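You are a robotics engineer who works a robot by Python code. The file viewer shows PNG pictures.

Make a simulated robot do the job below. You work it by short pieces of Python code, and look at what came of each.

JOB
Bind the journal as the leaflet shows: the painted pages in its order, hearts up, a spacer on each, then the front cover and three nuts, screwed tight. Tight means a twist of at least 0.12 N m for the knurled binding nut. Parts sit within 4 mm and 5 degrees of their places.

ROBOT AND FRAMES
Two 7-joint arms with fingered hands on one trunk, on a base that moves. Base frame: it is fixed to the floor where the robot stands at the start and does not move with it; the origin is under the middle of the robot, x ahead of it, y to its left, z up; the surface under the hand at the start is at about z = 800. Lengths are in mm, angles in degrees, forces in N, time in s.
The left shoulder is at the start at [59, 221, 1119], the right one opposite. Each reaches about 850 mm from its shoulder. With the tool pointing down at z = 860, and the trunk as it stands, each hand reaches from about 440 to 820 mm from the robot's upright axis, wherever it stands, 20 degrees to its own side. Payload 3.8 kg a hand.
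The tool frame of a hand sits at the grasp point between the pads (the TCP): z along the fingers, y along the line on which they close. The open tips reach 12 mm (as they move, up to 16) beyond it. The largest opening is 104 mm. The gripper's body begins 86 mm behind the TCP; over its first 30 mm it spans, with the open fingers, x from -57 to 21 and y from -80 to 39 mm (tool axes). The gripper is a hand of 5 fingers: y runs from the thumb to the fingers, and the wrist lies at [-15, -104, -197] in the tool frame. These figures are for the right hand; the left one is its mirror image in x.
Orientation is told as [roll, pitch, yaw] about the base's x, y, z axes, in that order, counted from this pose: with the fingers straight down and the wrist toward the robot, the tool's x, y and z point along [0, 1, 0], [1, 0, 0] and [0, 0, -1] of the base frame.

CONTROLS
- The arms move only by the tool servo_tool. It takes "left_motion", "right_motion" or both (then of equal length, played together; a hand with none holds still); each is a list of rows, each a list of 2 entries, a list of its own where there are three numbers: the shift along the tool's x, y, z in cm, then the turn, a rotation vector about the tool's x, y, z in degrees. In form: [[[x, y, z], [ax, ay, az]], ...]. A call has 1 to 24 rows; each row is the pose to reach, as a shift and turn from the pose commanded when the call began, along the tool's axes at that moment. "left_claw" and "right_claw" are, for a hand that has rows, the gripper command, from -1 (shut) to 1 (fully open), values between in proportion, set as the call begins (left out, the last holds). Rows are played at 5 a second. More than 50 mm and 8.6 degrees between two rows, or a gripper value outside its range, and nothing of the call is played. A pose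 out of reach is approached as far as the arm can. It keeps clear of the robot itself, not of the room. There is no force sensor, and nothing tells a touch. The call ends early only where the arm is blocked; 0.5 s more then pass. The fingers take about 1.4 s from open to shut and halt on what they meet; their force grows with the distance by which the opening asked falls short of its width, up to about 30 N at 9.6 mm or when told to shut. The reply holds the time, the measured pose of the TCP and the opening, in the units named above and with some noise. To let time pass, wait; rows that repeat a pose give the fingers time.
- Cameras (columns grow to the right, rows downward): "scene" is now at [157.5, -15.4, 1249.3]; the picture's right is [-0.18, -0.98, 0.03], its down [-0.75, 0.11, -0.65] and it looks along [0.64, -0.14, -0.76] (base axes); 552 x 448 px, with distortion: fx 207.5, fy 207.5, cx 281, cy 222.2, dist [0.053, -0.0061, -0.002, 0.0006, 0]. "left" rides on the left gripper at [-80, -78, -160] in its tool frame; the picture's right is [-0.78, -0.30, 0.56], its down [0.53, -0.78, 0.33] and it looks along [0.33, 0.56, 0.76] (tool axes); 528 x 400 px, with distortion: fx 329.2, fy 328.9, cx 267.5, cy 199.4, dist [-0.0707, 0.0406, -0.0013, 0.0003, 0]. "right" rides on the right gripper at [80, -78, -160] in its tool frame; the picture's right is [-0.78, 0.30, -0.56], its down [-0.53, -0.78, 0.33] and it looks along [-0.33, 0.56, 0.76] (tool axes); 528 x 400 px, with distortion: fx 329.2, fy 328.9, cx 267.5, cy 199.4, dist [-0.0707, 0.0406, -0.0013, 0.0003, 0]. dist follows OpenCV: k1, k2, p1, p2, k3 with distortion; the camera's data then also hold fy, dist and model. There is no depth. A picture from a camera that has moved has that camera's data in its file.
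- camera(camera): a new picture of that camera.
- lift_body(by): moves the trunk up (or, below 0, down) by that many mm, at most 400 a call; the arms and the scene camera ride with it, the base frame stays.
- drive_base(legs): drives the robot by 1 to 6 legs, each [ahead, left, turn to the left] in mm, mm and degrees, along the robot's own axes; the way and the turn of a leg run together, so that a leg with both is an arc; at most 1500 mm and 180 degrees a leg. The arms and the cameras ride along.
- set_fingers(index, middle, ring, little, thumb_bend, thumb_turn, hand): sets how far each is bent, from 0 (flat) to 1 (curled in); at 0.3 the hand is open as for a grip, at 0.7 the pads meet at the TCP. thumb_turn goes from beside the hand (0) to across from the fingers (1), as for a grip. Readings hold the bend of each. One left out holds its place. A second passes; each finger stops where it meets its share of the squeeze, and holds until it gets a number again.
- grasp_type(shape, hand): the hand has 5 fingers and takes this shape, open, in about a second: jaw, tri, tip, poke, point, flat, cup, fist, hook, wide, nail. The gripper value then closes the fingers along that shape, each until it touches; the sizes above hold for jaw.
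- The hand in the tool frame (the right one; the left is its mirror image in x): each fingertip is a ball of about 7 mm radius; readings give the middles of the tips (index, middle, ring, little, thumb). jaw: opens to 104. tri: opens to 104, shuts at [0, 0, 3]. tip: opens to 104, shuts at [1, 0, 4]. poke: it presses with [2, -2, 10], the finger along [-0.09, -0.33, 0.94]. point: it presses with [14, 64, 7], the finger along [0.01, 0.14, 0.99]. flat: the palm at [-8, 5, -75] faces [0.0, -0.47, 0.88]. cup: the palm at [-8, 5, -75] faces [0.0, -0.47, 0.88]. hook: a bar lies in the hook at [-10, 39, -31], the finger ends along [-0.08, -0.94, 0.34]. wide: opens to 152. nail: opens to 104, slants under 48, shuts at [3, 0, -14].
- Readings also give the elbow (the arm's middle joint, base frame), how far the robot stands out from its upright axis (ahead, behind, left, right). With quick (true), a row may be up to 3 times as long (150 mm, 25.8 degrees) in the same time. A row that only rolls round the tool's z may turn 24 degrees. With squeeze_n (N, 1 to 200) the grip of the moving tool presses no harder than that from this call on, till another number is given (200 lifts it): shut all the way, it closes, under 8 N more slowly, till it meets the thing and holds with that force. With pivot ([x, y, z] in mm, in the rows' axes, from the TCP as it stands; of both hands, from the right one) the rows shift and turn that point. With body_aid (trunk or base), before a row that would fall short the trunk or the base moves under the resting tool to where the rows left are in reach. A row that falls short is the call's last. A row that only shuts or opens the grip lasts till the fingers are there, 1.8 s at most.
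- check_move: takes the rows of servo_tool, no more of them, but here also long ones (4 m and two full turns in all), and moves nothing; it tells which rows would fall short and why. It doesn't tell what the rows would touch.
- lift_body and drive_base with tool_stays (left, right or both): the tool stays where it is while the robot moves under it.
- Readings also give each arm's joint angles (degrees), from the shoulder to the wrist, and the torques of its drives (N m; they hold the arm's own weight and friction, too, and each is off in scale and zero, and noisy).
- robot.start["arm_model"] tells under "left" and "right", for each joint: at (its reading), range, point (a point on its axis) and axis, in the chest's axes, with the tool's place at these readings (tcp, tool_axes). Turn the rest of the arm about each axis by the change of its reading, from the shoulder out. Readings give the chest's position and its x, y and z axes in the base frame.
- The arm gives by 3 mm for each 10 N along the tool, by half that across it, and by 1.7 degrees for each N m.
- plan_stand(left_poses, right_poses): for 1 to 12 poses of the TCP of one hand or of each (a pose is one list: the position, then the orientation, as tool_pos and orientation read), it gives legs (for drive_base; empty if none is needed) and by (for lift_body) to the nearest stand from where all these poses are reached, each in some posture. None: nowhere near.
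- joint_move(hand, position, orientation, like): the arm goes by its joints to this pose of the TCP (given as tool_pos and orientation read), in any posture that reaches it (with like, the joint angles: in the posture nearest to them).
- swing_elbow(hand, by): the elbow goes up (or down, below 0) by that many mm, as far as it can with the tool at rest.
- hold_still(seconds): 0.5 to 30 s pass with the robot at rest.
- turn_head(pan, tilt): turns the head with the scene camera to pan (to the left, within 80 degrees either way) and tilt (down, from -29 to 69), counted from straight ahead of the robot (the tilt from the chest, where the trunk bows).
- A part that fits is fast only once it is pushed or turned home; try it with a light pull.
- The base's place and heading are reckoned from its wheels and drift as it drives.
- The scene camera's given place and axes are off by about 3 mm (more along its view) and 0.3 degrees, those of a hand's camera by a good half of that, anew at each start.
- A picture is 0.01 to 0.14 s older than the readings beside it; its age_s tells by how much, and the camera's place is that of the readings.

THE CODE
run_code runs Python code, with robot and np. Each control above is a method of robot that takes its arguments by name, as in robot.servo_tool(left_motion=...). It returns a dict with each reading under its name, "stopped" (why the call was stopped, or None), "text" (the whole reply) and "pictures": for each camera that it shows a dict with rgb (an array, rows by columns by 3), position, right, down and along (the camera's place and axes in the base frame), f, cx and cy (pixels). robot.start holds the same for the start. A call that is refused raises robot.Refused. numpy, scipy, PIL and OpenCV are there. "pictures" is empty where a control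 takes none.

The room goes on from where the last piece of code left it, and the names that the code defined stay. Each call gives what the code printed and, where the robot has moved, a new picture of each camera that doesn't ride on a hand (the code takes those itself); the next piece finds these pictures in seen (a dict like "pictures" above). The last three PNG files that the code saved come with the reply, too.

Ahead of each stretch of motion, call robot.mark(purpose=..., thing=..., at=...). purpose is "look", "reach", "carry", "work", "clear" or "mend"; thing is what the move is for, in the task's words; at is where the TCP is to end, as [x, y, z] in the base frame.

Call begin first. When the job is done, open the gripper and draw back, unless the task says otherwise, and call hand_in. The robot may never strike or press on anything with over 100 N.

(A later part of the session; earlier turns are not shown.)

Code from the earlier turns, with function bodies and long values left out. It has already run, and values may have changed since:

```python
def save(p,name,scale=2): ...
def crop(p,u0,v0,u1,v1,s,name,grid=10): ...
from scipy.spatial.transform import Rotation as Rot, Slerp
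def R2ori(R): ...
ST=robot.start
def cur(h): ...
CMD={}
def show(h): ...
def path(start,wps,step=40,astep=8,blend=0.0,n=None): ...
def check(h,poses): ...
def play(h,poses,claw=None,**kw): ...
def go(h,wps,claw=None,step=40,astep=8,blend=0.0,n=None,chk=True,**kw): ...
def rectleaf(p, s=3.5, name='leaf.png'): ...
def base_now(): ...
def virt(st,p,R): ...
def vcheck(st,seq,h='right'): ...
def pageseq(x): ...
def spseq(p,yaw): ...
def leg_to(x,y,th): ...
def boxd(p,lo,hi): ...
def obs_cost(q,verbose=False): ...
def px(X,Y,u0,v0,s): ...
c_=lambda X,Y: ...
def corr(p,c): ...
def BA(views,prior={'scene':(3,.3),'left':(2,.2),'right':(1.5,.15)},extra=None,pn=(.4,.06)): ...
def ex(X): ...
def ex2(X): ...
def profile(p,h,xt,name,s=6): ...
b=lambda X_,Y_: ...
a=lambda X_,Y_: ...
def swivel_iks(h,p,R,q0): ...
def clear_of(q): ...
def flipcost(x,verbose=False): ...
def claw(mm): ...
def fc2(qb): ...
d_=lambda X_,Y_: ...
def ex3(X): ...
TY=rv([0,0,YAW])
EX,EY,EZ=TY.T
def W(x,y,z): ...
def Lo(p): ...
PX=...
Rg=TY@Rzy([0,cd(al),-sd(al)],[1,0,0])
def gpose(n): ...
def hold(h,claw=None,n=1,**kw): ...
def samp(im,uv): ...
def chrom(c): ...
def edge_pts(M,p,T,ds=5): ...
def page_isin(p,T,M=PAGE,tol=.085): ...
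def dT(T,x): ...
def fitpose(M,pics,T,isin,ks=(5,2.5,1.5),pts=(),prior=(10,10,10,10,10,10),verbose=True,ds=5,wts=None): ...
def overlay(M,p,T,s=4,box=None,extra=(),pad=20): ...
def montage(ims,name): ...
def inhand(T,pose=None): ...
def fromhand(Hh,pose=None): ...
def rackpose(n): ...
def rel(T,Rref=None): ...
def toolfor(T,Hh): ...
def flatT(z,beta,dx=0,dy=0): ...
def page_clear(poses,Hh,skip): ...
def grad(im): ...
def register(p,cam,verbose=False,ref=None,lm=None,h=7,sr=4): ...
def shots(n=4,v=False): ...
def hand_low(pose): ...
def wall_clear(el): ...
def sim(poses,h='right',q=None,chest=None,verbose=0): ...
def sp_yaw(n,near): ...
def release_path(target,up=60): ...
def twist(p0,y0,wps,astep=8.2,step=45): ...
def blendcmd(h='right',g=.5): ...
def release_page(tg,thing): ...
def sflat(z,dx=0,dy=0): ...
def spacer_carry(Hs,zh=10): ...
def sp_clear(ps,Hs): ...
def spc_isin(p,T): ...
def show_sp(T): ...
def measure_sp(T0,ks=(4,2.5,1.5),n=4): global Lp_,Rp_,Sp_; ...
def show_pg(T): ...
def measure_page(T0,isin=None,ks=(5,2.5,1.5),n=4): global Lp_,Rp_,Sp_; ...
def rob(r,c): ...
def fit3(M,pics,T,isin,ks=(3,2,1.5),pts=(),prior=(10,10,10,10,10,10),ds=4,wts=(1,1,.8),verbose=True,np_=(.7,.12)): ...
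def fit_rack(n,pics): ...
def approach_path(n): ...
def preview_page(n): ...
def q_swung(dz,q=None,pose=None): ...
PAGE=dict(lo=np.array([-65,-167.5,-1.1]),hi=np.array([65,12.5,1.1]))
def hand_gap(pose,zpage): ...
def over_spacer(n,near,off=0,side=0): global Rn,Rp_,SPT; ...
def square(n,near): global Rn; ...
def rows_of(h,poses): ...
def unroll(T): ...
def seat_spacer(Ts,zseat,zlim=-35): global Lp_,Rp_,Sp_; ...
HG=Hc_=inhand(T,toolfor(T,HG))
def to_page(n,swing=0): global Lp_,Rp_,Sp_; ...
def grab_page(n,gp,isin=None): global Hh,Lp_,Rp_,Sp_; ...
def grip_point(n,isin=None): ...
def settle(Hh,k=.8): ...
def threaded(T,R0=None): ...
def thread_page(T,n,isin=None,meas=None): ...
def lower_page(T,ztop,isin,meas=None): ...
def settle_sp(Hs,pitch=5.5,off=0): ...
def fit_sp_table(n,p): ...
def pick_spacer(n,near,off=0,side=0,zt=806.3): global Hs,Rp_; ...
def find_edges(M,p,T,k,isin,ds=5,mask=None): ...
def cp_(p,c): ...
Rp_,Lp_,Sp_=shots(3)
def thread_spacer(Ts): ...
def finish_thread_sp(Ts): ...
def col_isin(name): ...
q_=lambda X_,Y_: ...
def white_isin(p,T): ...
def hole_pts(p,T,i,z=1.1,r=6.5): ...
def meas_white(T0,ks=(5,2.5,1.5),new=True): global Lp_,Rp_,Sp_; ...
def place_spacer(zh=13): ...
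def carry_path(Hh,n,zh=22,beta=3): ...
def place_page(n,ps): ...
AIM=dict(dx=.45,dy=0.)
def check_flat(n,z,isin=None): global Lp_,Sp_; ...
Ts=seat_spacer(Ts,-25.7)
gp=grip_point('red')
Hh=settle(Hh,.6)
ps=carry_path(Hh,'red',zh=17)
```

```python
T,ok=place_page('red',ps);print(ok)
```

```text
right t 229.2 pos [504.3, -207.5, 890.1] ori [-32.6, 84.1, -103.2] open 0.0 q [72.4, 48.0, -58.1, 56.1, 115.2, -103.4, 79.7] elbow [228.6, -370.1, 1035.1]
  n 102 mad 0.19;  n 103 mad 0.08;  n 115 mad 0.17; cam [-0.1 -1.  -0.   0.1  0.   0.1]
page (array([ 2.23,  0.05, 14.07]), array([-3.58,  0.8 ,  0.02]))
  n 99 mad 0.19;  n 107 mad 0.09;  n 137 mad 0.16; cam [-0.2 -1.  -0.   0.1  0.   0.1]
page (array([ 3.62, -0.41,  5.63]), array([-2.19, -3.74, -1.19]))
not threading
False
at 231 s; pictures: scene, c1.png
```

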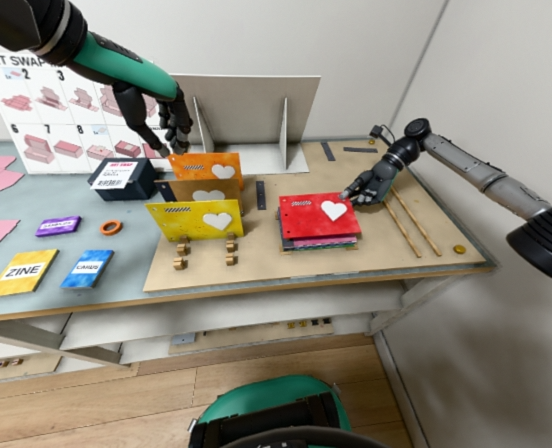

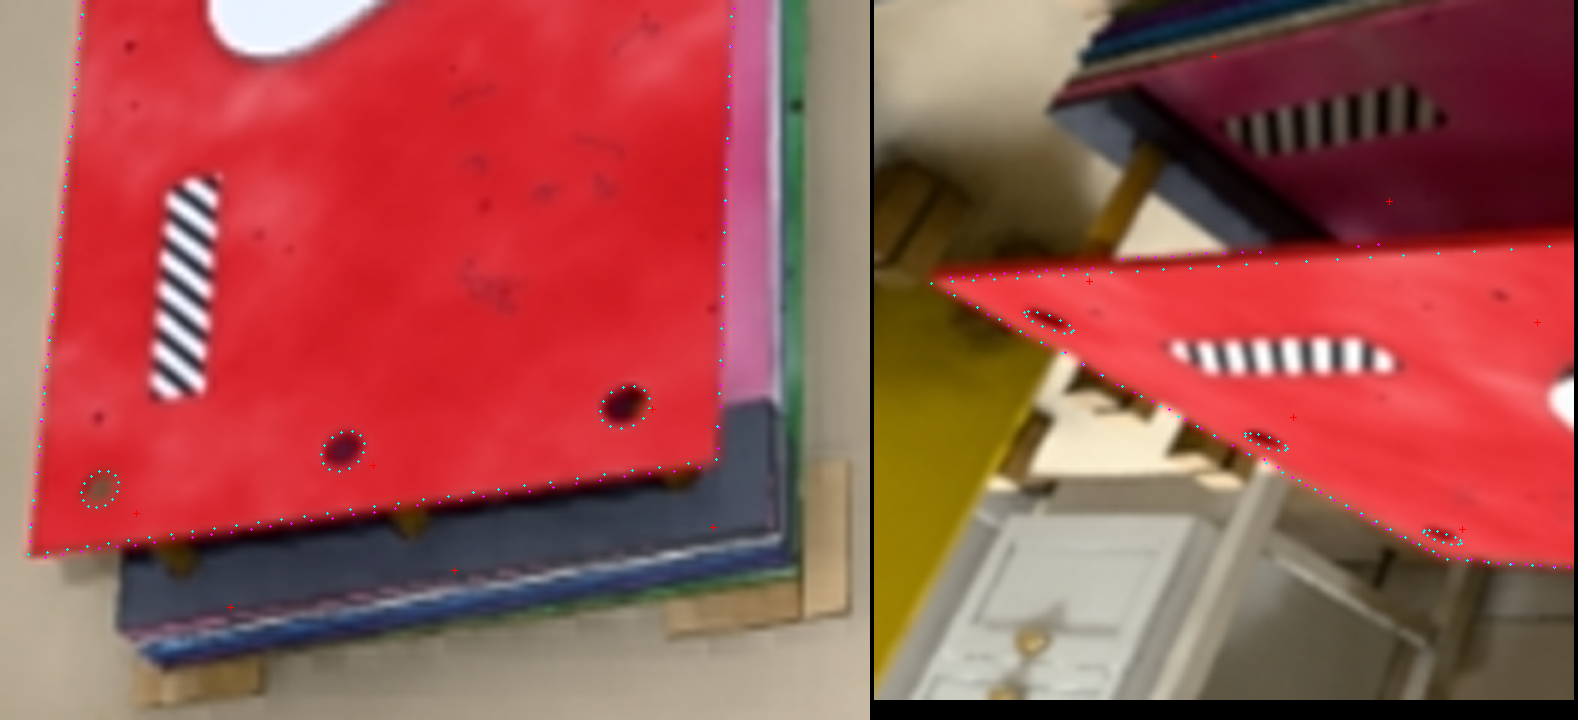

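```python
show('right');print(CMD['right'][0],R2ori(CMD['right'][1]),ST['right_fingertips'])
T=measure_page(T,col_isin('red'))
H2=inhand(T);print(H2[0]-Hh[0],np.degrees(Rot.from_matrix(Hh[1].T@H2[1]).as_rotvec()))
print(np.degrees(Rot.from_matrix(TY.T@cur('right')[1]@CMD['right'][1].T@TY).as_rotvec()),Lo(cur('right')[0])-Lo(CMD['right'][0]))
print(ST['right_joint torques'])
```

```text
right t 230.9 pos [501.9, -210.0, 882.0] ori [-26.2, 84.4, -96.7] open 0.0 q [71.2, 48.3, -57.9, 56.5, 115.1, -102.3, 78.4] elbow [223.7, -374.8, 1029.5]
[ 501.73 -208.11  880.97] [-24.24  84.65 -94.9 ] [[9.1, 5.2, 3.5], [-9.0, 5.3, 3.2], [-25.0, -4.0, -64.1], [-37.3, -5.5, -70.5], [-1.2, -4.8, 2.3]]
  n 99 mad 0.19;  n 107 mad 0.09;  n 138 mad 0.15; cam [-0.2 -1.   0.   0.1  0.   0.1]
page (array([ 3.6 , -0.39,  5.66]), array([-2.19, -3.73, -1.2 ]))
[ 5.14  2.14 -0.84] [ 0.37 -3.14 -1.45]
[-0.25  0.19  0.16] [ 0.31 -1.87  1.03]
[11.64, 4.71, 7.5, 1.98, 1.22, -0.27, 0.1]
at 231 s; pictures: c1.png
```

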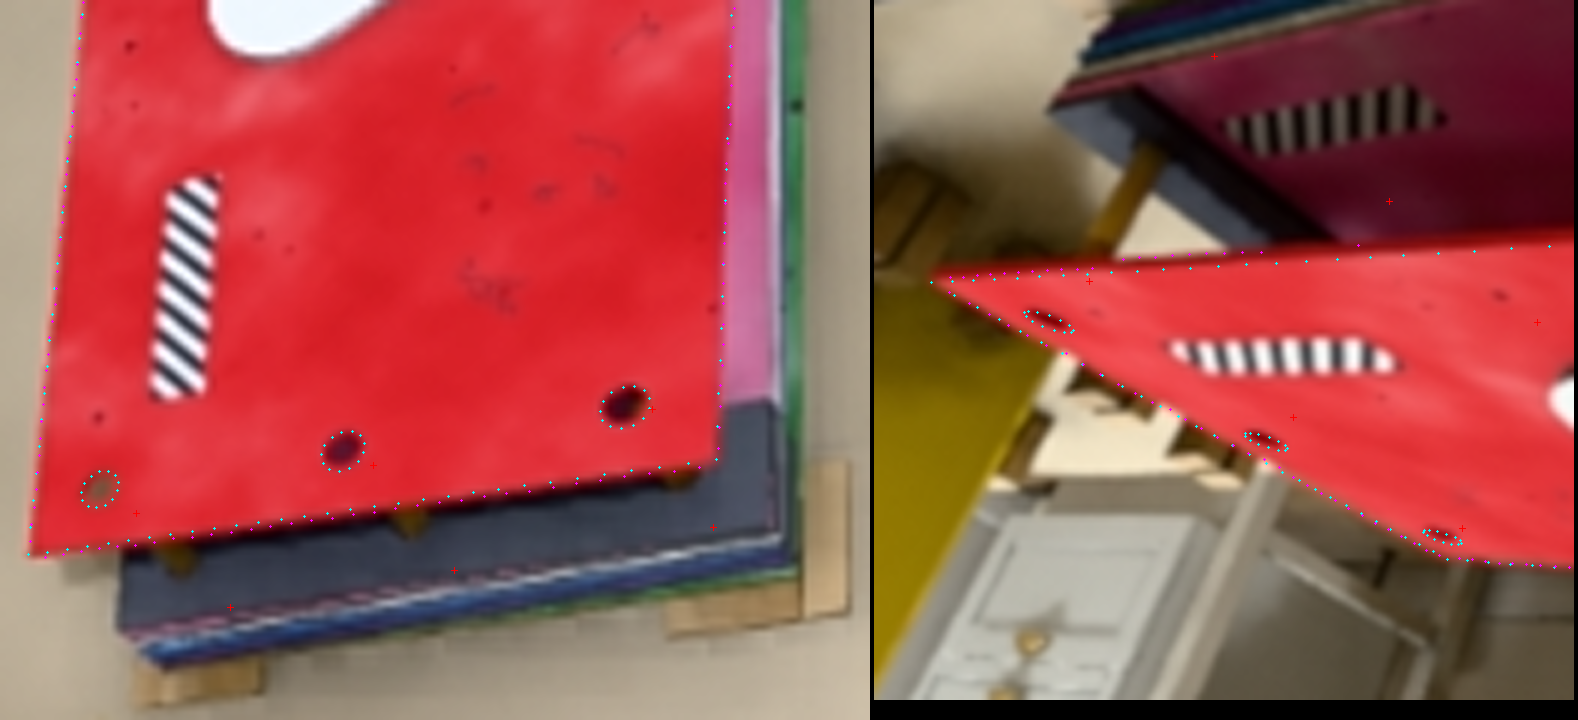

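```python
blendcmd()
Hc=inhand(T,CMD['right']);ps=[toolfor(flatT(z,3,**AIM),Hc) for z in (7,5.5)]
print(check('right',ps));play('right',ps)
T=measure_page(fromhand(Hc,CMD['right']),col_isin('red'));print(ST['right_fingertips'])
```

```text
every row is in reach
  n 102 mad 0.19;  n 106 mad 0.11;  n 121 mad 0.17; cam [ 0.2 -0.6  0.3  0.   0.1  0.1]
page (array([-1.28, -0.13,  6.13]), array([-3.16,  0.56,  0.33]))
[[8.0, 5.0, 3.9], [-9.0, 5.3, 3.2], [-25.0, -4.0, -64.1], [-37.3, -5.5, -70.5], [-1.2, -3.5, 3.3]]
at 232 s; pictures: scene, c1.png
```

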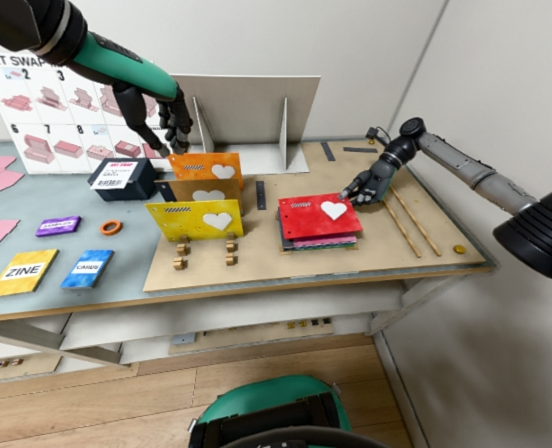

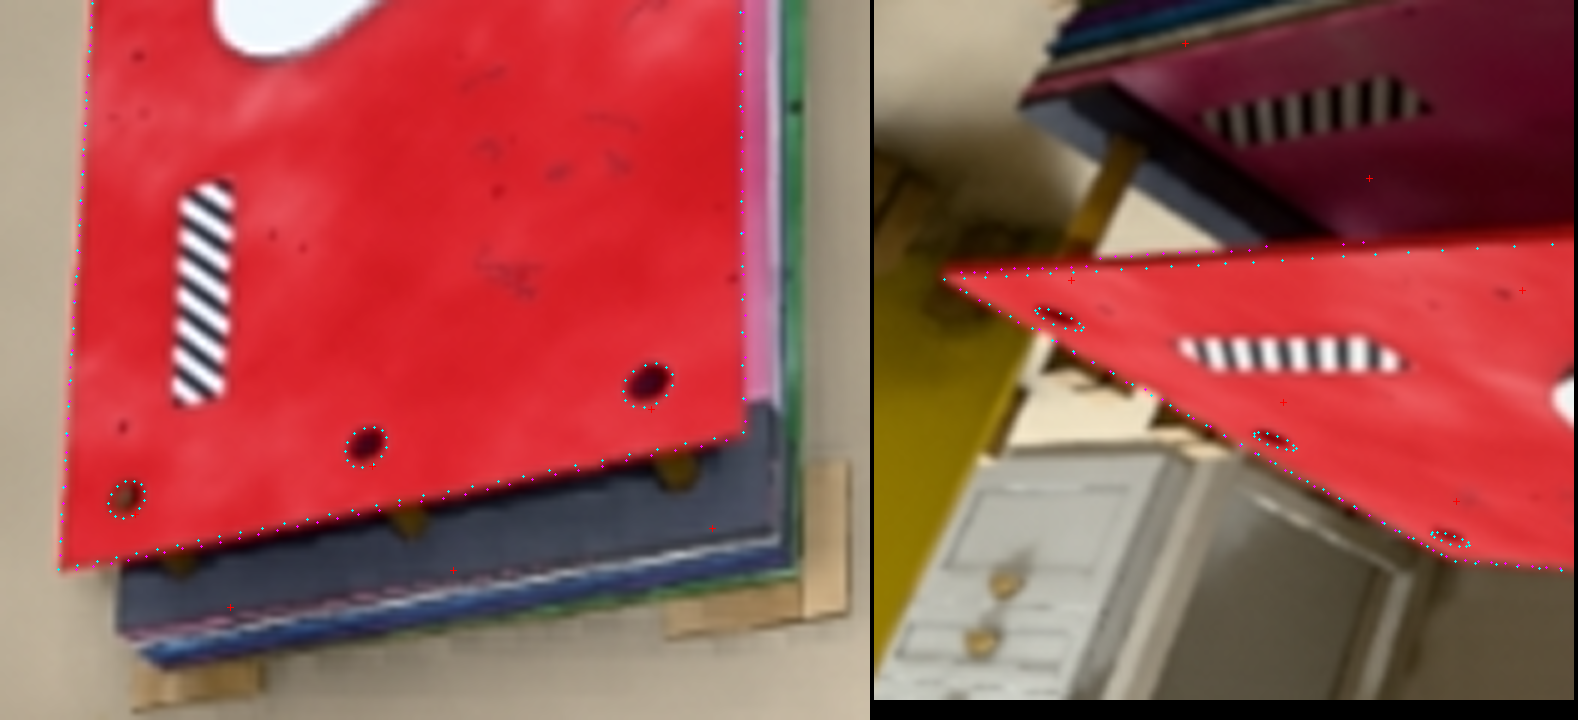

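```python
def finish_thread_pg(T,isin,meas=None,M=None):
    meas=meas or (lambda T0,**k:measure_page(T0,isin,**k))
    l,a_=rel(T)
    Hc=inhand(T,CMD['right']);play('right',[toolfor(flatT(z,3,**AIM),Hc) for z in (l[2]-1.5,3,0,-5)]);show('right')
    T=meas(fromhand(Hc,CMD['right']),ks=(8,4,2,1.5));l,a_=rel(T)
    if not threaded(T) and 0.7<np.hypot(l[0]-AIM['dx'],l[1]-AIM['dy'])<3:
        p0,R_=CMD['right'];d=TY@np.array([AIM['dx']-l[0],AIM['dy']-l[1],0])*.8;print('nudge',d)
        play('right',[(p0+d,R_),(p0+d-EZ*1,R_)]);T=meas(T,ks=(8,4,2,1.5))
    return T,threaded(T)
T,ok=finish_thread_pg(T,col_isin('red'));print(ok)
```

```text
right t 233.0 pos [502.0, -206.7, 869.4] ori [-50.3, 82.9, -120.2] open 0.0 q [71.9, 45.3, -58.9, 51.6, 113.8, -104.7, 77.9] elbow [234.7, -367.0, 1027.2]
  n 80 mad 0.09;  n 111 mad 0.09;  n 145 mad 0.15; cam [-0.1 -1.1  0.1  0.1  0.   0.1]
page (array([ 1.01,  0.07, -4.64]), array([-2.34, -2.97,  0.06]))
True
at 233 s; pictures: scene, c1.png
```

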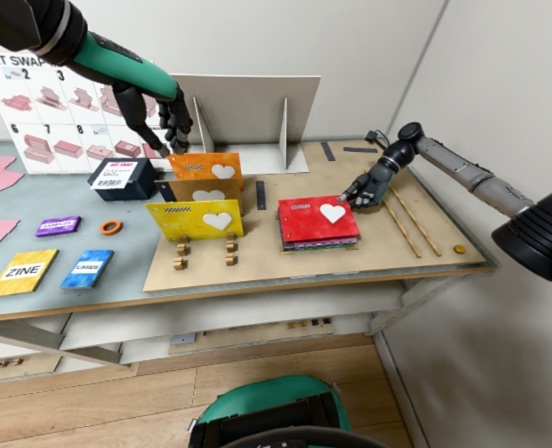

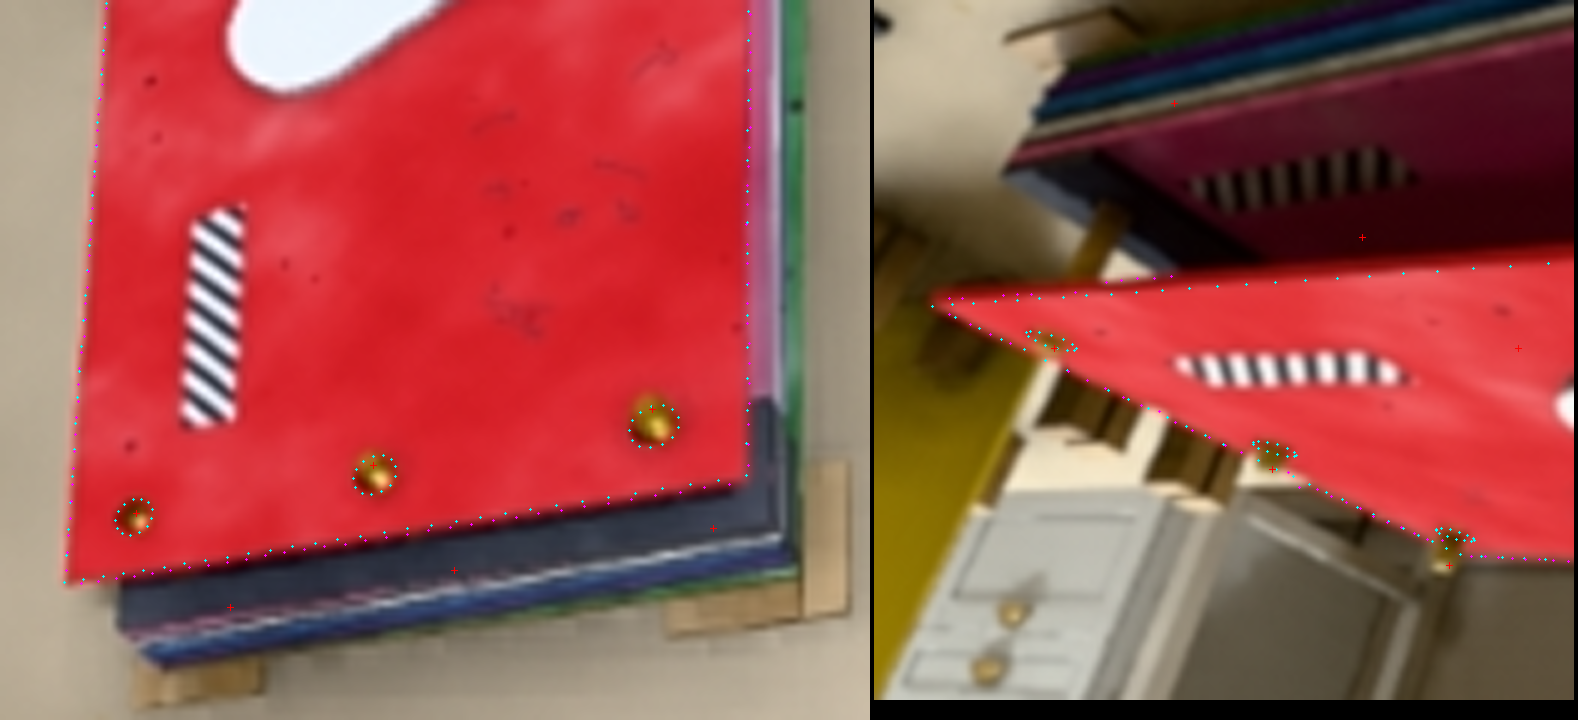

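```python
T=lower_page(T,-24.4,col_isin('red'))
print({k:v for k,v in ST.items() if k not in('pictures','text')})
```

```text
beta 10.0 every row is in reach
right t 233.9 pos [501.9, -205.1, 873.0] ori [-47.7, 74.9, -117.8] open 0.0 q [74.6, 45.1, -61.1, 54.0, 110.0, -106.4, 84.6] elbow [240.4, -361.5, 1035.3]
  n 13 mad 0.32;  n 40 mad 0.12;  n 99 mad 0.41; cam [-0.1  0.5  0.  -0.   0.  -0. ]
page (array([  9.94,   1.45, -16.12]), array([-5.77, -6.24, -3.77]))
{'stopped': None, 'time': 233.9, 'left_tool_pos': [474.7, 145.4, 1060.5], 'left_orientation': [7.2, 1.0, -59.9], 'left_opening': 4.8, 'left_shape': 'jaw', 'left_bend': [0.68, 0.68, 0.68, 0.68, 0.68, 1.0], 'left_fingertips': [[-5.9, 9.1, 4.0], [10.9, 9.9, 4.3], [27.7, 9.9, -1.3], [42.8, 12.4, -11.7], [-0.2, -10.1, 2.5]], 'left_joint angles': [81.8, 42.7, -43.5, 110.6, 81.0, -90.2, -2.1], 'left_joint torques': [13.18, 0.16, 6.97, 0.62, -0.09, 0.72, 0.02], 'left_elbow': [267.6, 453.0, 1065.0], 'right_tool_pos': [501.9, -205.1, 873.0], 'right_orientation': [-47.7, 74.9, -117.8], 'right_opening': 0.0, 'right_shape': 'tri', 'right_bend': [0.72, 0.7, 1.0, 1.0, 0.71, 1.0], 'right_fingertips': [[7.4, 0.7, 1.7], [-9.2, 6.9, 4.0], [-25.8, -4.2, -65.3], [-35.8, -6.8, -71.2], [-4.6, -1.6, 1.1]], 'right_joint angles': [74.6, 45.1, -61.1, 54.0, 110.0, -106.4, 84.6], 'right_joint torques': [11.47, 3.92, 7.39, 1.8, 1.22, -0.33, 0.09], 'right_elbow': [240.4, -361.5, 1035.3], "right joints allow a turn about the tool's z of": [20.0, -140.0], 'trunk travel left (down, up)': [-198.0, 258.0], 'robot x, y, heading': [-21.3, 54.5, -1.0], 'stands out': [646.0, 342.0, 483.0, 473.0], 'chest position': [-1.0, 50.5, 1125.5], 'chest axes': [[0.9847, -0.0144, -0.1737], [0.0146, 0.9999, 0.0001], [0.1736, -0.0027, 0.9848]], 'head pan, tilt': [-10.4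, 39.4]}
at 234 s; pictures: scene, c1.png
```

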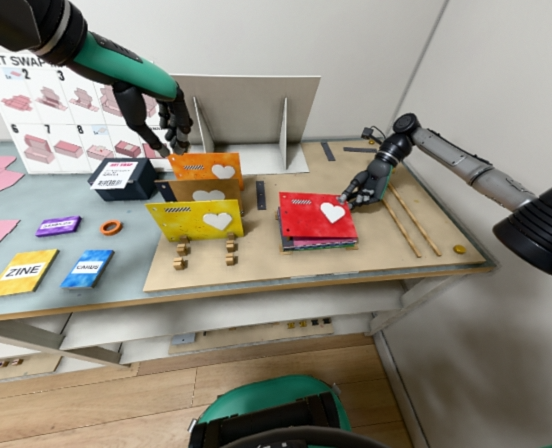

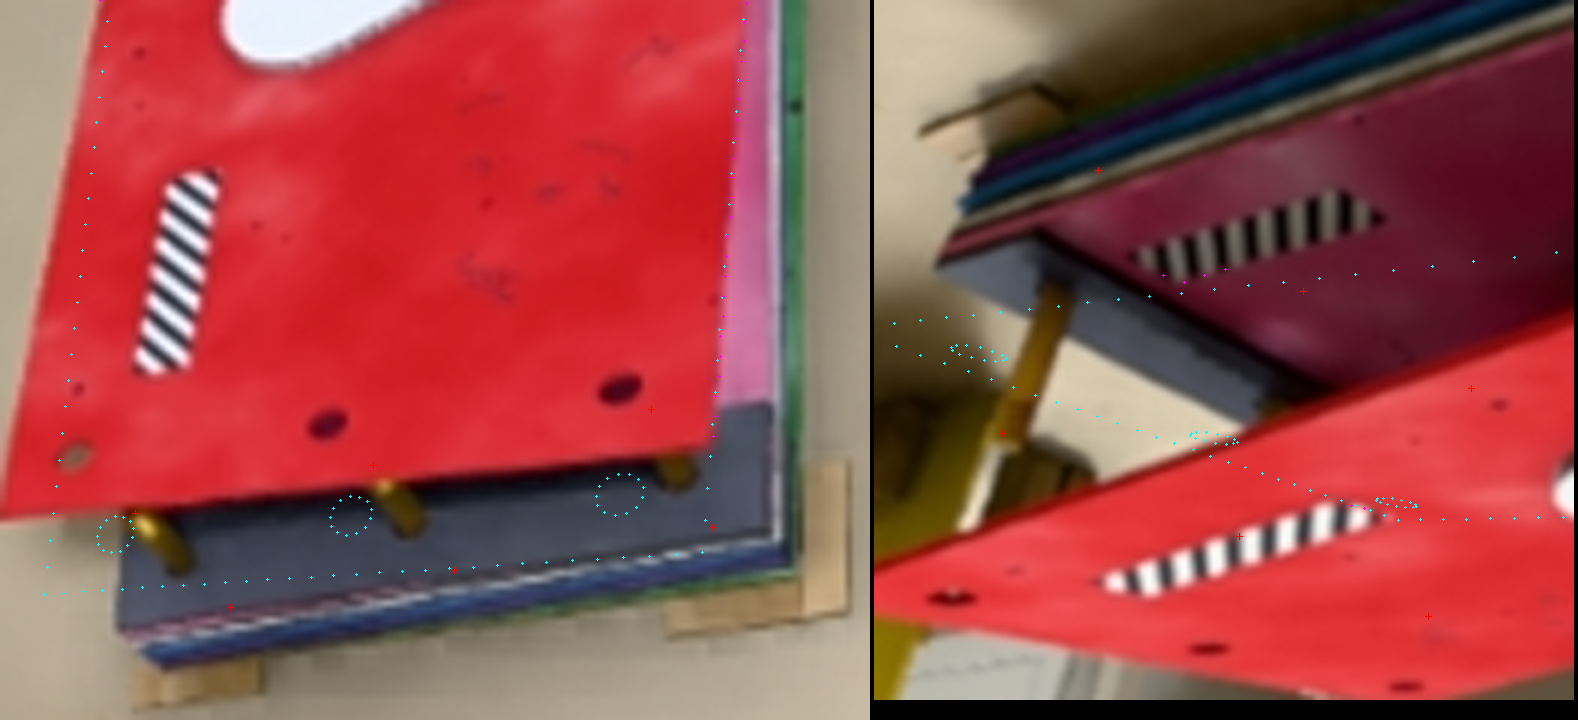

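```python
Rp_,Lp_,Sp_=shots(4);save(Rp_,'right.png');crop(Lp_,300,0,500,160,6,'c1.png');crop(Sp_,260,170,400,270,8,'c2.png')
print(ST['right_fingertips'])
```

```text
[[7.4, 0.7, 1.7], [-9.2, 6.9, 4.0], [-25.8, -4.2, -65.3], [-35.8, -6.8, -71.2], [-4.6, -1.6, 1.1]]
at 234 s; pictures: right.png, c1.png, c2.png
```

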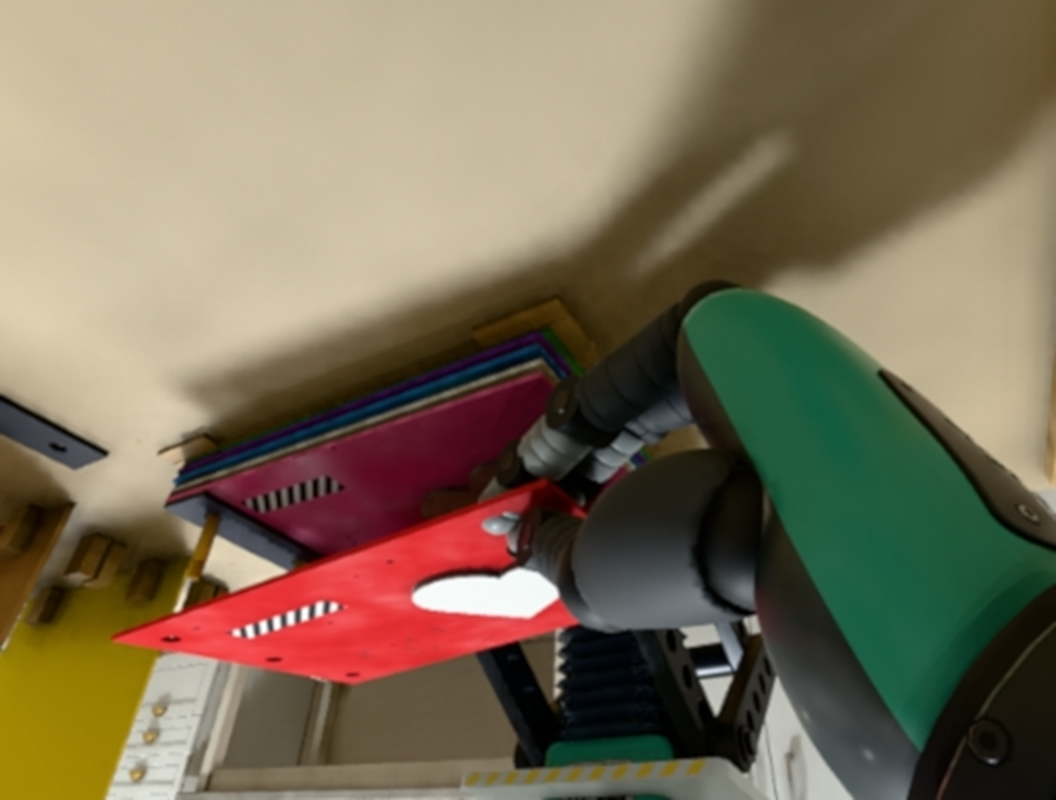

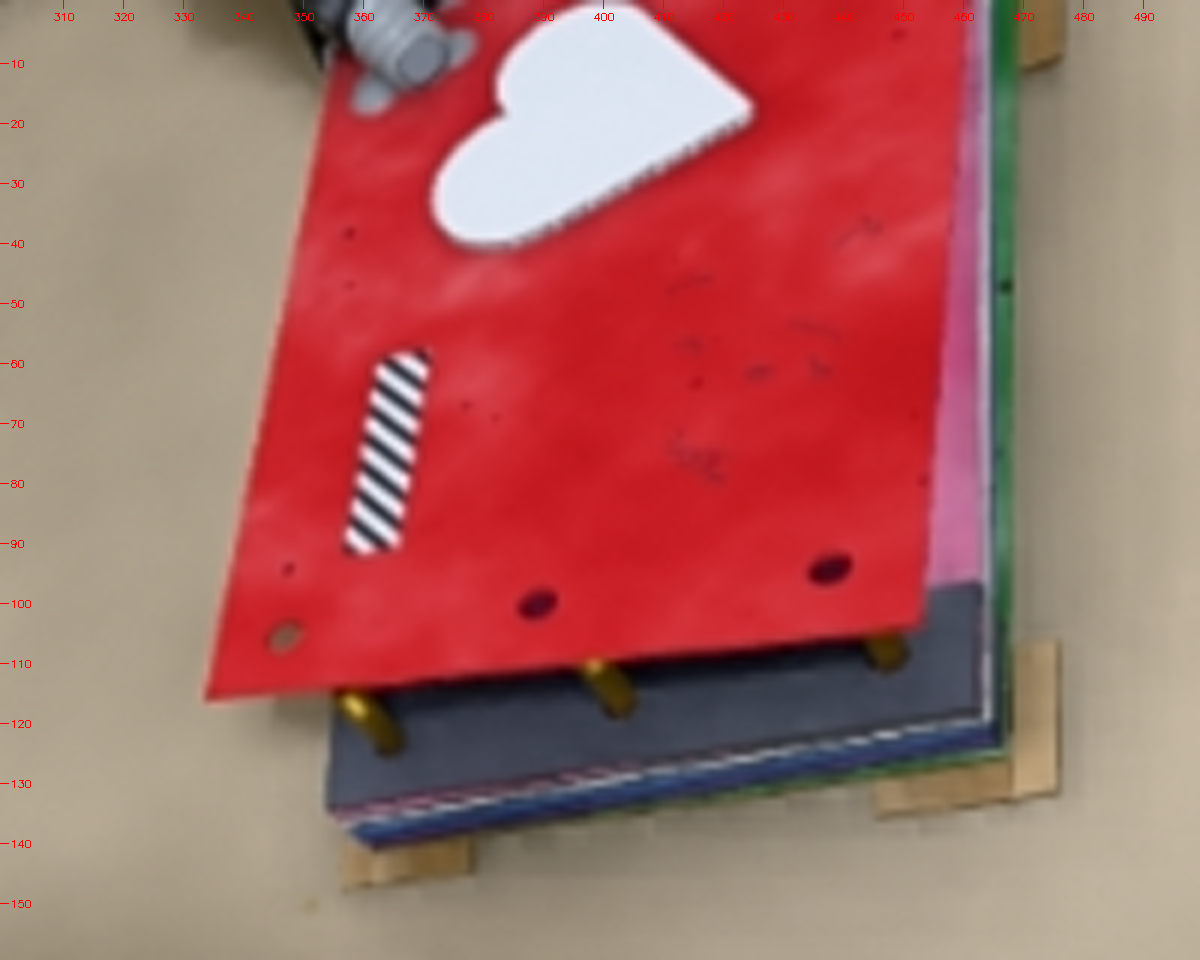

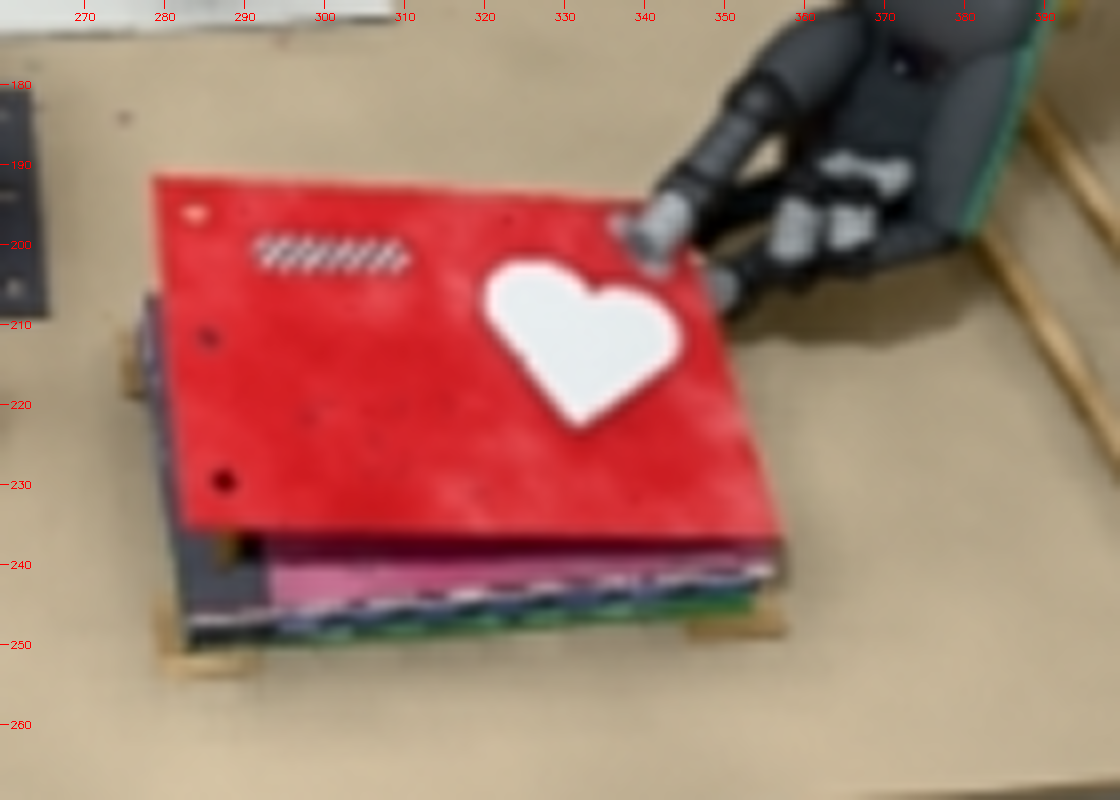

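```python
z=1.1
pts=[(1,(65,12,z),np.array([333.8,116])),(1,(-65,12,z),np.array([452.7,103.2])),(1,(50,0,z),np.array([346.8,105.5])),(1,(0,0,z),np.array([389,100.2])),(1,(-50,0,z),np.array([437.8,94.2])),
(2,(65,12,z),np.array([278.6,191.3])),(2,(-65,12,z),np.array([282.3,235.3])),(2,(-65,-168,z),np.array([357,236.5])),(0,(50,0,z),np.array([85.5,319.2])),(0,(0,0,z),np.array([137,329.5])),(0,(-50,0,z),np.array([176,337]))]
T=fit3(PAGE,[Rp_,Lp_,Sp_],flatT(15,-5),col_isin('red'),ks=(0,),pts=pts,prior=(30,)*6);print(rel(T))
T=fit3(PAGE,[Rp_,Lp_,Sp_],T,col_isin('red'),ks=(3,2,1.5));print(rel(T));show_pg(T)
H2=inhand(T);print(np.degrees(Rot.from_matrix(HG[1].T@H2[1]).as_rotvec()))
p,R=cur('right');print('tips in page frame',((p+np.array(ST['right_fingertips'])@R.T-T[0])@T[1]).round(1))
print([Lo(T[0]+T[1]@np.array(c)).round(1) for c in [(65,12,-1.1),(-65,12,-1.1),(-65,-168,-1.1),(65,-168,-1.1),(-50,0,-1.1)]])
print(PAGE,HG,R2ori(Rg))
```

```text
cam [-1.  -0.4 -0.4  0.  -0.1  0.1]
(array([ 1.77,  1.43, 18.12]), array([ 6.86, -7.2 , -1.59]))
  n 96 mad 0.17;  n 109 mad 0.09;  n 142 mad 0.18; cam [-0.7 -1.1 -0.4  0.  -0.1  0.2]
(array([ 1.93,  0.89, 17.51]), array([ 6.9 , -7.35, -1.55]))
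[ 17.19 -11.51  -1.8 ]
tips in page frame [[  53.3 -145.3   -1.5]
 [  36.7 -151.8   -1.8]
 [  57.3 -213.4   29.6]
 [  52.1 -221.3   36.8]
 [  43.8 -149.6    5. ]]
[array([66.7, 10.7, 26.1]), array([-62.1,  15.2,   9.7]), array([ -65.6, -163.5,  -12.2]), array([  63.3, -168. ,    4.2]), array([-47.5,   2.7,  10.1])]
{'lo': array([ -65. , -167.5,   -1.1]), 'hi': array([65. , 12.5,  1.1])} (array([ 20.94,  -9.24, 157.74]), array([[ 0.91,  0.41, -0.05],
       [-0.03, -0.06, -1.  ],
       [-0.41,  0.91, -0.05]])) [65.    0.   -4.28]
at 234 s; pictures: c1.png
```

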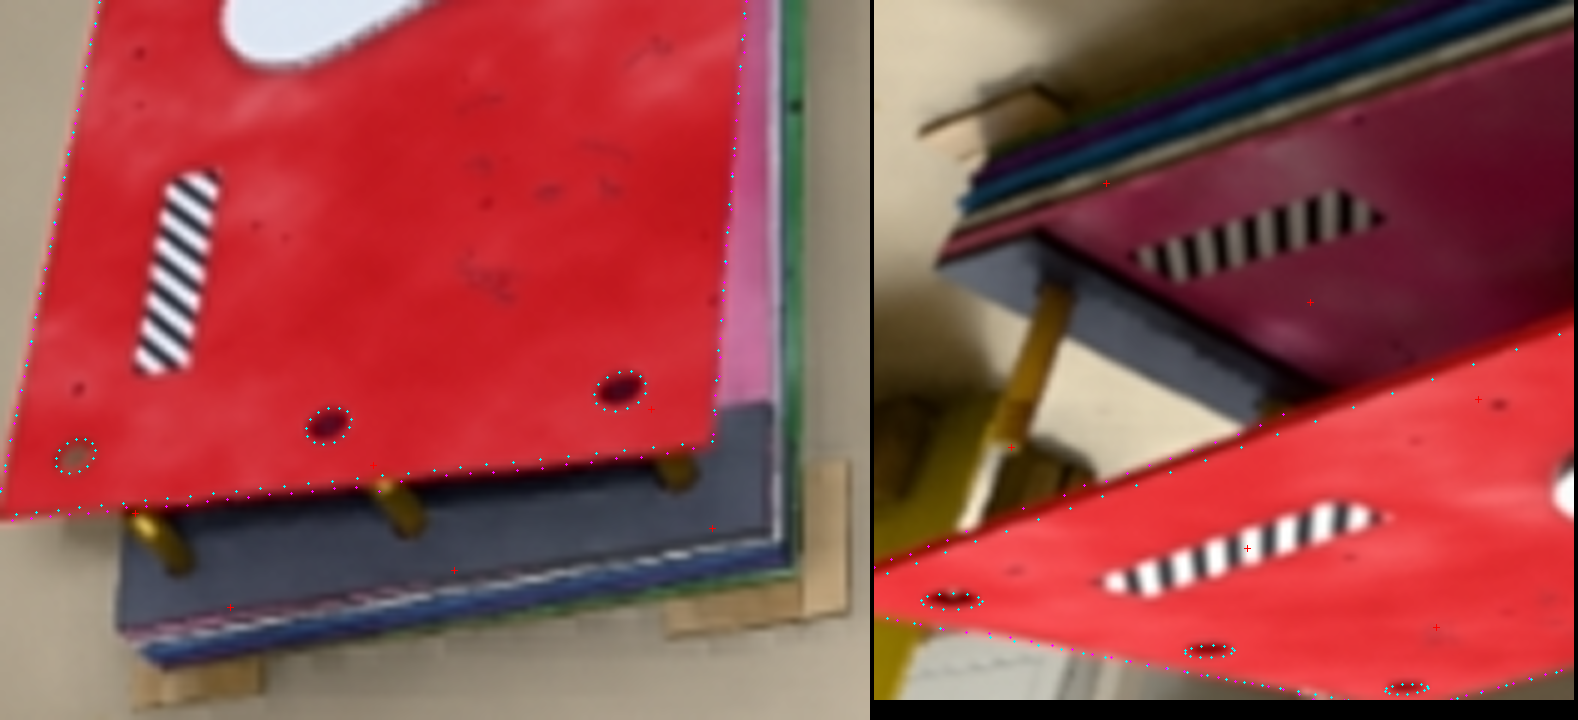

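```python
robot.mark(purpose='mend',thing='the red page',at=toolfor(flatT(17,3),Hh)[0].tolist())
ps=path(CMD['right'],[toolfor(flatT(17,3),Hh)],n=4);print(check('right',ps))
play('right',ps,claw=-1,squeeze_n=14);show('right');print(ST['right_fingertips'],ST['right_bend'])
Rp_,Lp_,Sp_=shots(4);save(Rp_,'right.png');crop(Lp_,300,0,500,160,6,'c2.png')
```

```text
every row is in reach
right t 235.2 pos [501.4, -209.5, 892.4] ori [-29.9, 83.7, -100.6] open 0.0 q [71.7, 48.4, -56.9, 57.2, 114.5, -103.5, 80.2] elbow [224.5, -377.3, 1032.6]
[[7.7, 4.7, 3.7], [-8.8, 3.9, 2.9], [-25.8, -4.2, -65.3], [-35.8, -6.8, -71.2], [0.5, -3.1, 2.7]] [0.7, 0.71, 1.0, 1.0, 0.7, 1.0]
at 235 s; pictures: scene, right.png, c2.png
```

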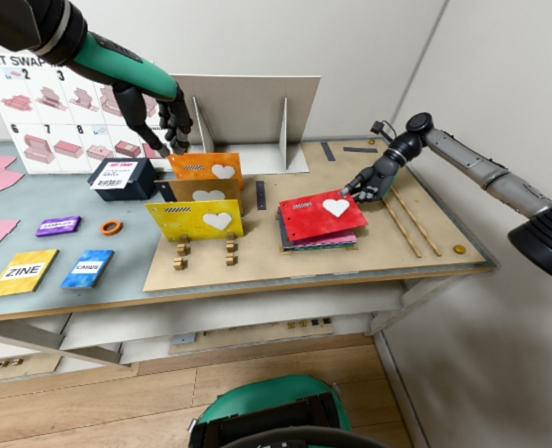

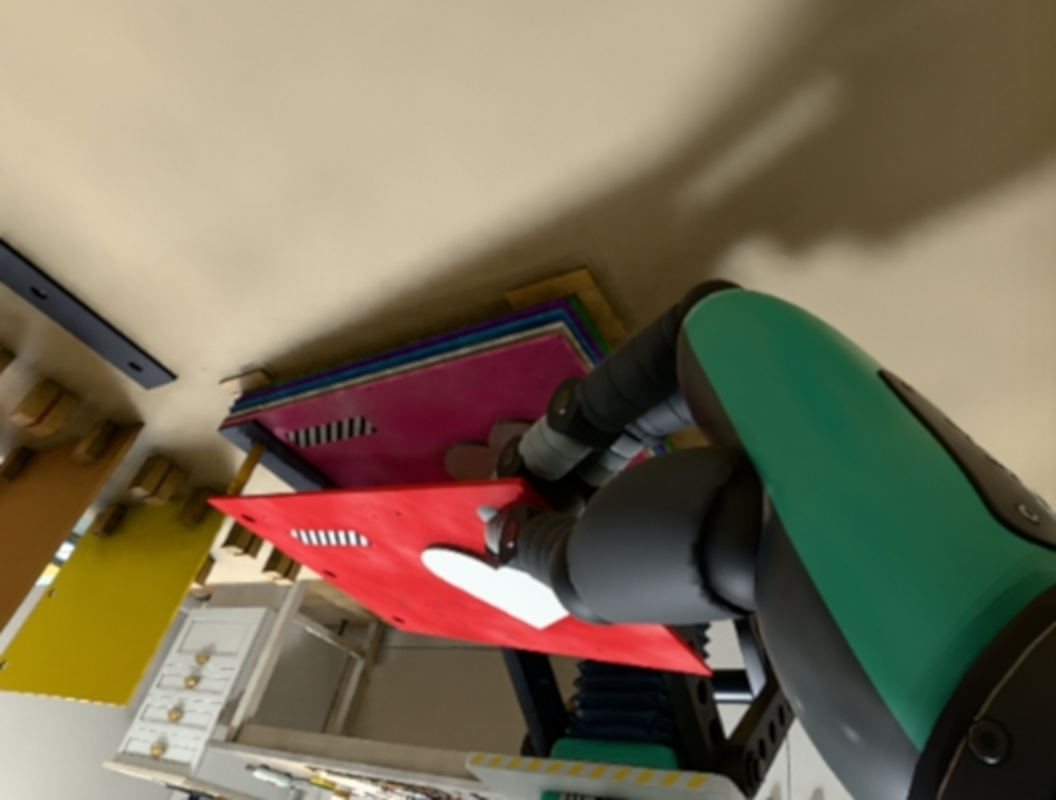

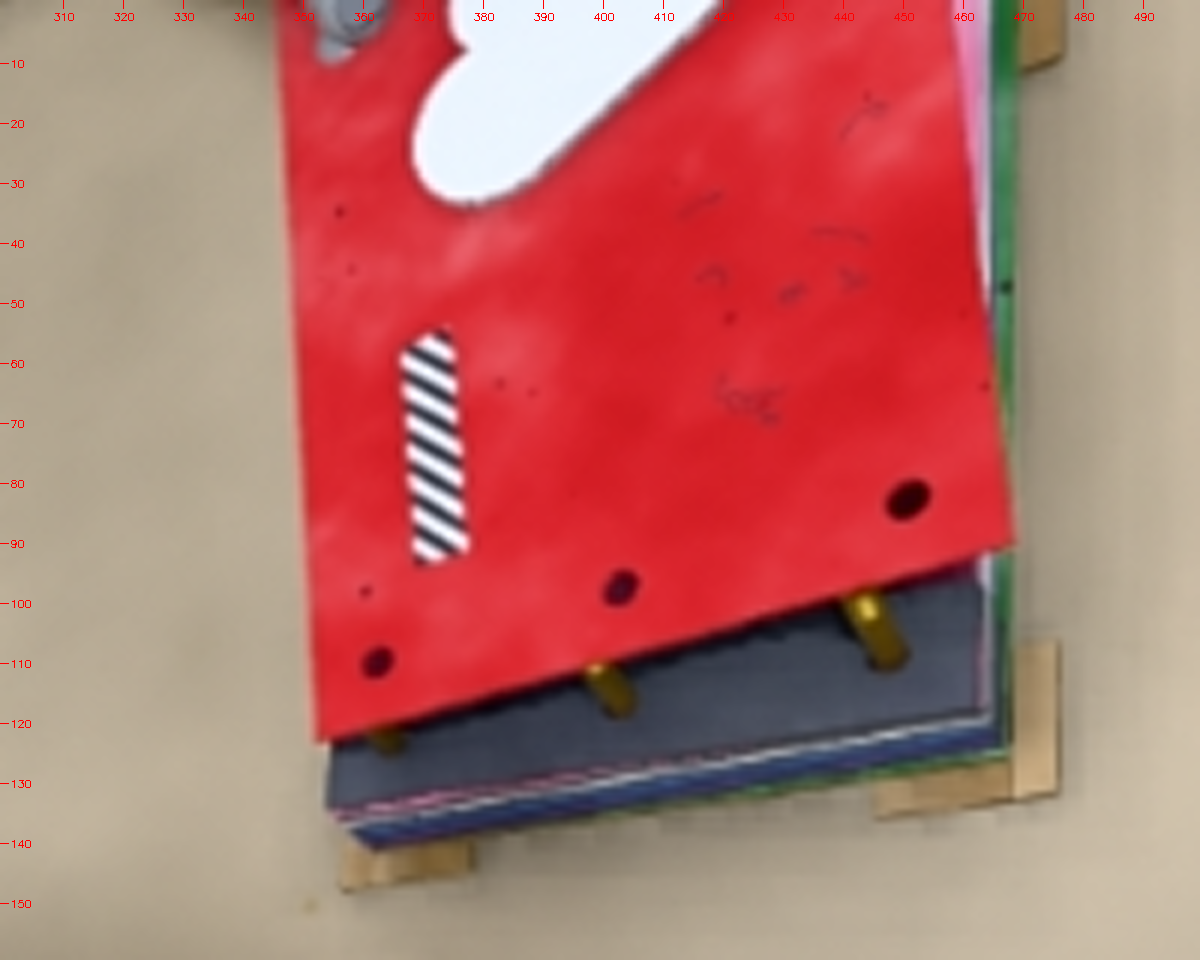

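```python
pts=[(1,(65,12.5,z),np.array([352,123])),(1,(-65,12.5,z),np.array([468,90])),(1,(50,0,z),np.array([362.2,109.8])),(1,(0,0,z),np.array([402.9,97.2])),(1,(-50,0,z),np.array([450.7,82.5])),
(0,(50,0,z),np.array([124,259])),(0,(0,0,z),np.array([164,287])),(0,(-50,0,z),np.array([199,309.5])),(0,(-65,-167.5,z),np.array([355,336.5]))]
T=fit3(PAGE,[Rp_,Lp_,Sp_],flatT(15,3),col_isin('red'),ks=(0,),pts=pts,prior=(30,)*6);print(rel(T))
T=fit3(PAGE,[Rp_,Lp_,Sp_],T,col_isin('red'),ks=(3,2,1.5));print(rel(T));show_pg(T)
def diag(T):
    H2=inhand(T);print('vs HG',np.degrees(Rot.from_matrix(HG[1].T@H2[1]).as_rotvec()))
    p,R=cur('right');print('tips in page frame',((p+np.array(ST['right_fingertips'])@R.T-T[0])@T[1]).round(1)[[0,1,4]].tolist(),ST['right_bend'])
    print('holes',[Lo(T[0]+T[1]@np.array([x,0,-1.1])).round(1).tolist() for x in(-50,0,50)])
diag(T);print(ST['text'])
```

```text
cam [ 0.1 -0.1 -0.5 -0.  -0.   0. ]
(array([-9.88, -5.36,  7.48]), array([-7.33,  2.14,  4.28]))
  n 104 mad 0.2;  n 100 mad 0.07;  n 119 mad 0.15; cam [-0.1 -0.5 -0.   0.   0.   0.1]
(array([-9.88, -5.47,  6.9 ]), array([-7.56,  2.19,  4.35]))
vs HG [-4.89  3.1   5.16]
tips in page frame [[50.3, -147.3, -2.4], [35.0, -153.5, -2.1], [43.6, -150.8, 5.1]] [0.7, 0.71, 1.0, 1.0, 0.7, 1.0]
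holes [[-59.7, -9.3, 8.0], [-9.9, -5.6, 5.8], [39.9, -2.0, 3.7]]
time: 235.2
left_tool_pos: [474.8, 145.3, 1060.5]
left_orientation: [7.2, 0.9, -59.8]
left_opening: 4.8
left_shape: jaw
left_bend: [0.68, 0.68, 0.68, 0.68, 0.68, 1.0]
left_fingertips: [[-5.9, 9.1, 4.0], [10.9, 9.9, 4.3], [27.7, 9.9, -1.3], [42.8, 12.4, -11.7], [-0.2, -10.1, 2.5]]
left_joint angles: [81.8, 42.7, -43.5, 110.6, 81.0, -90.2, -2.1]
left_joint torques: [13.66, 0.23, 6.59, 0.58, -0.12, 0.75, -0.02]
left_elbow: [267.6, 453.0, 1065.0]
right_tool_pos: [501.4, -209.5, 892.4]
right_orientation: [-29.9, 83.7, -100.6]
right_opening: 0.0
right_shape: tri
right_bend: [0.7, 0.71, 1.0, 1.0, 0.7, 1.0]
right_fingertips: [[7.7, 4.7, 3.7], [-8.8, 3.9, 2.9], [-25.8, -4.2, -65.3], [-35.8, -6.8, -71.2], [0.5, -3.1, 2.7]]
right_joint angles: [71.7, 48.4, -56.9, 57.2, 114.5, -103.5, 80.2]
right_joint torques: [11.21, 4.53, 7.53, 2.05, 1.26, -0.21, 0.2]
right_elbow: [224.5, -377.3, 1032.6]
right joints allow a turn about the tool's z of: [20.0, -140.0]
trunk travel left (down, up): [-198.0, 258.0]
robot x, y, heading: [-21.3, 54.5, -1.0]
stands out: [630.0, 342.0, 483.0, 489.0]
chest position: [-0.9, 50.4, 1125.5]
chest axes: [[0.9847, -0.0144, -0.1738], [0.0146, 0.9999, 0.0002], [0.1737, -0.0027, 0.9848]]
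head pan, tilt: [-10.4, 39.4]
at 235 s; pictures: c1.png
```

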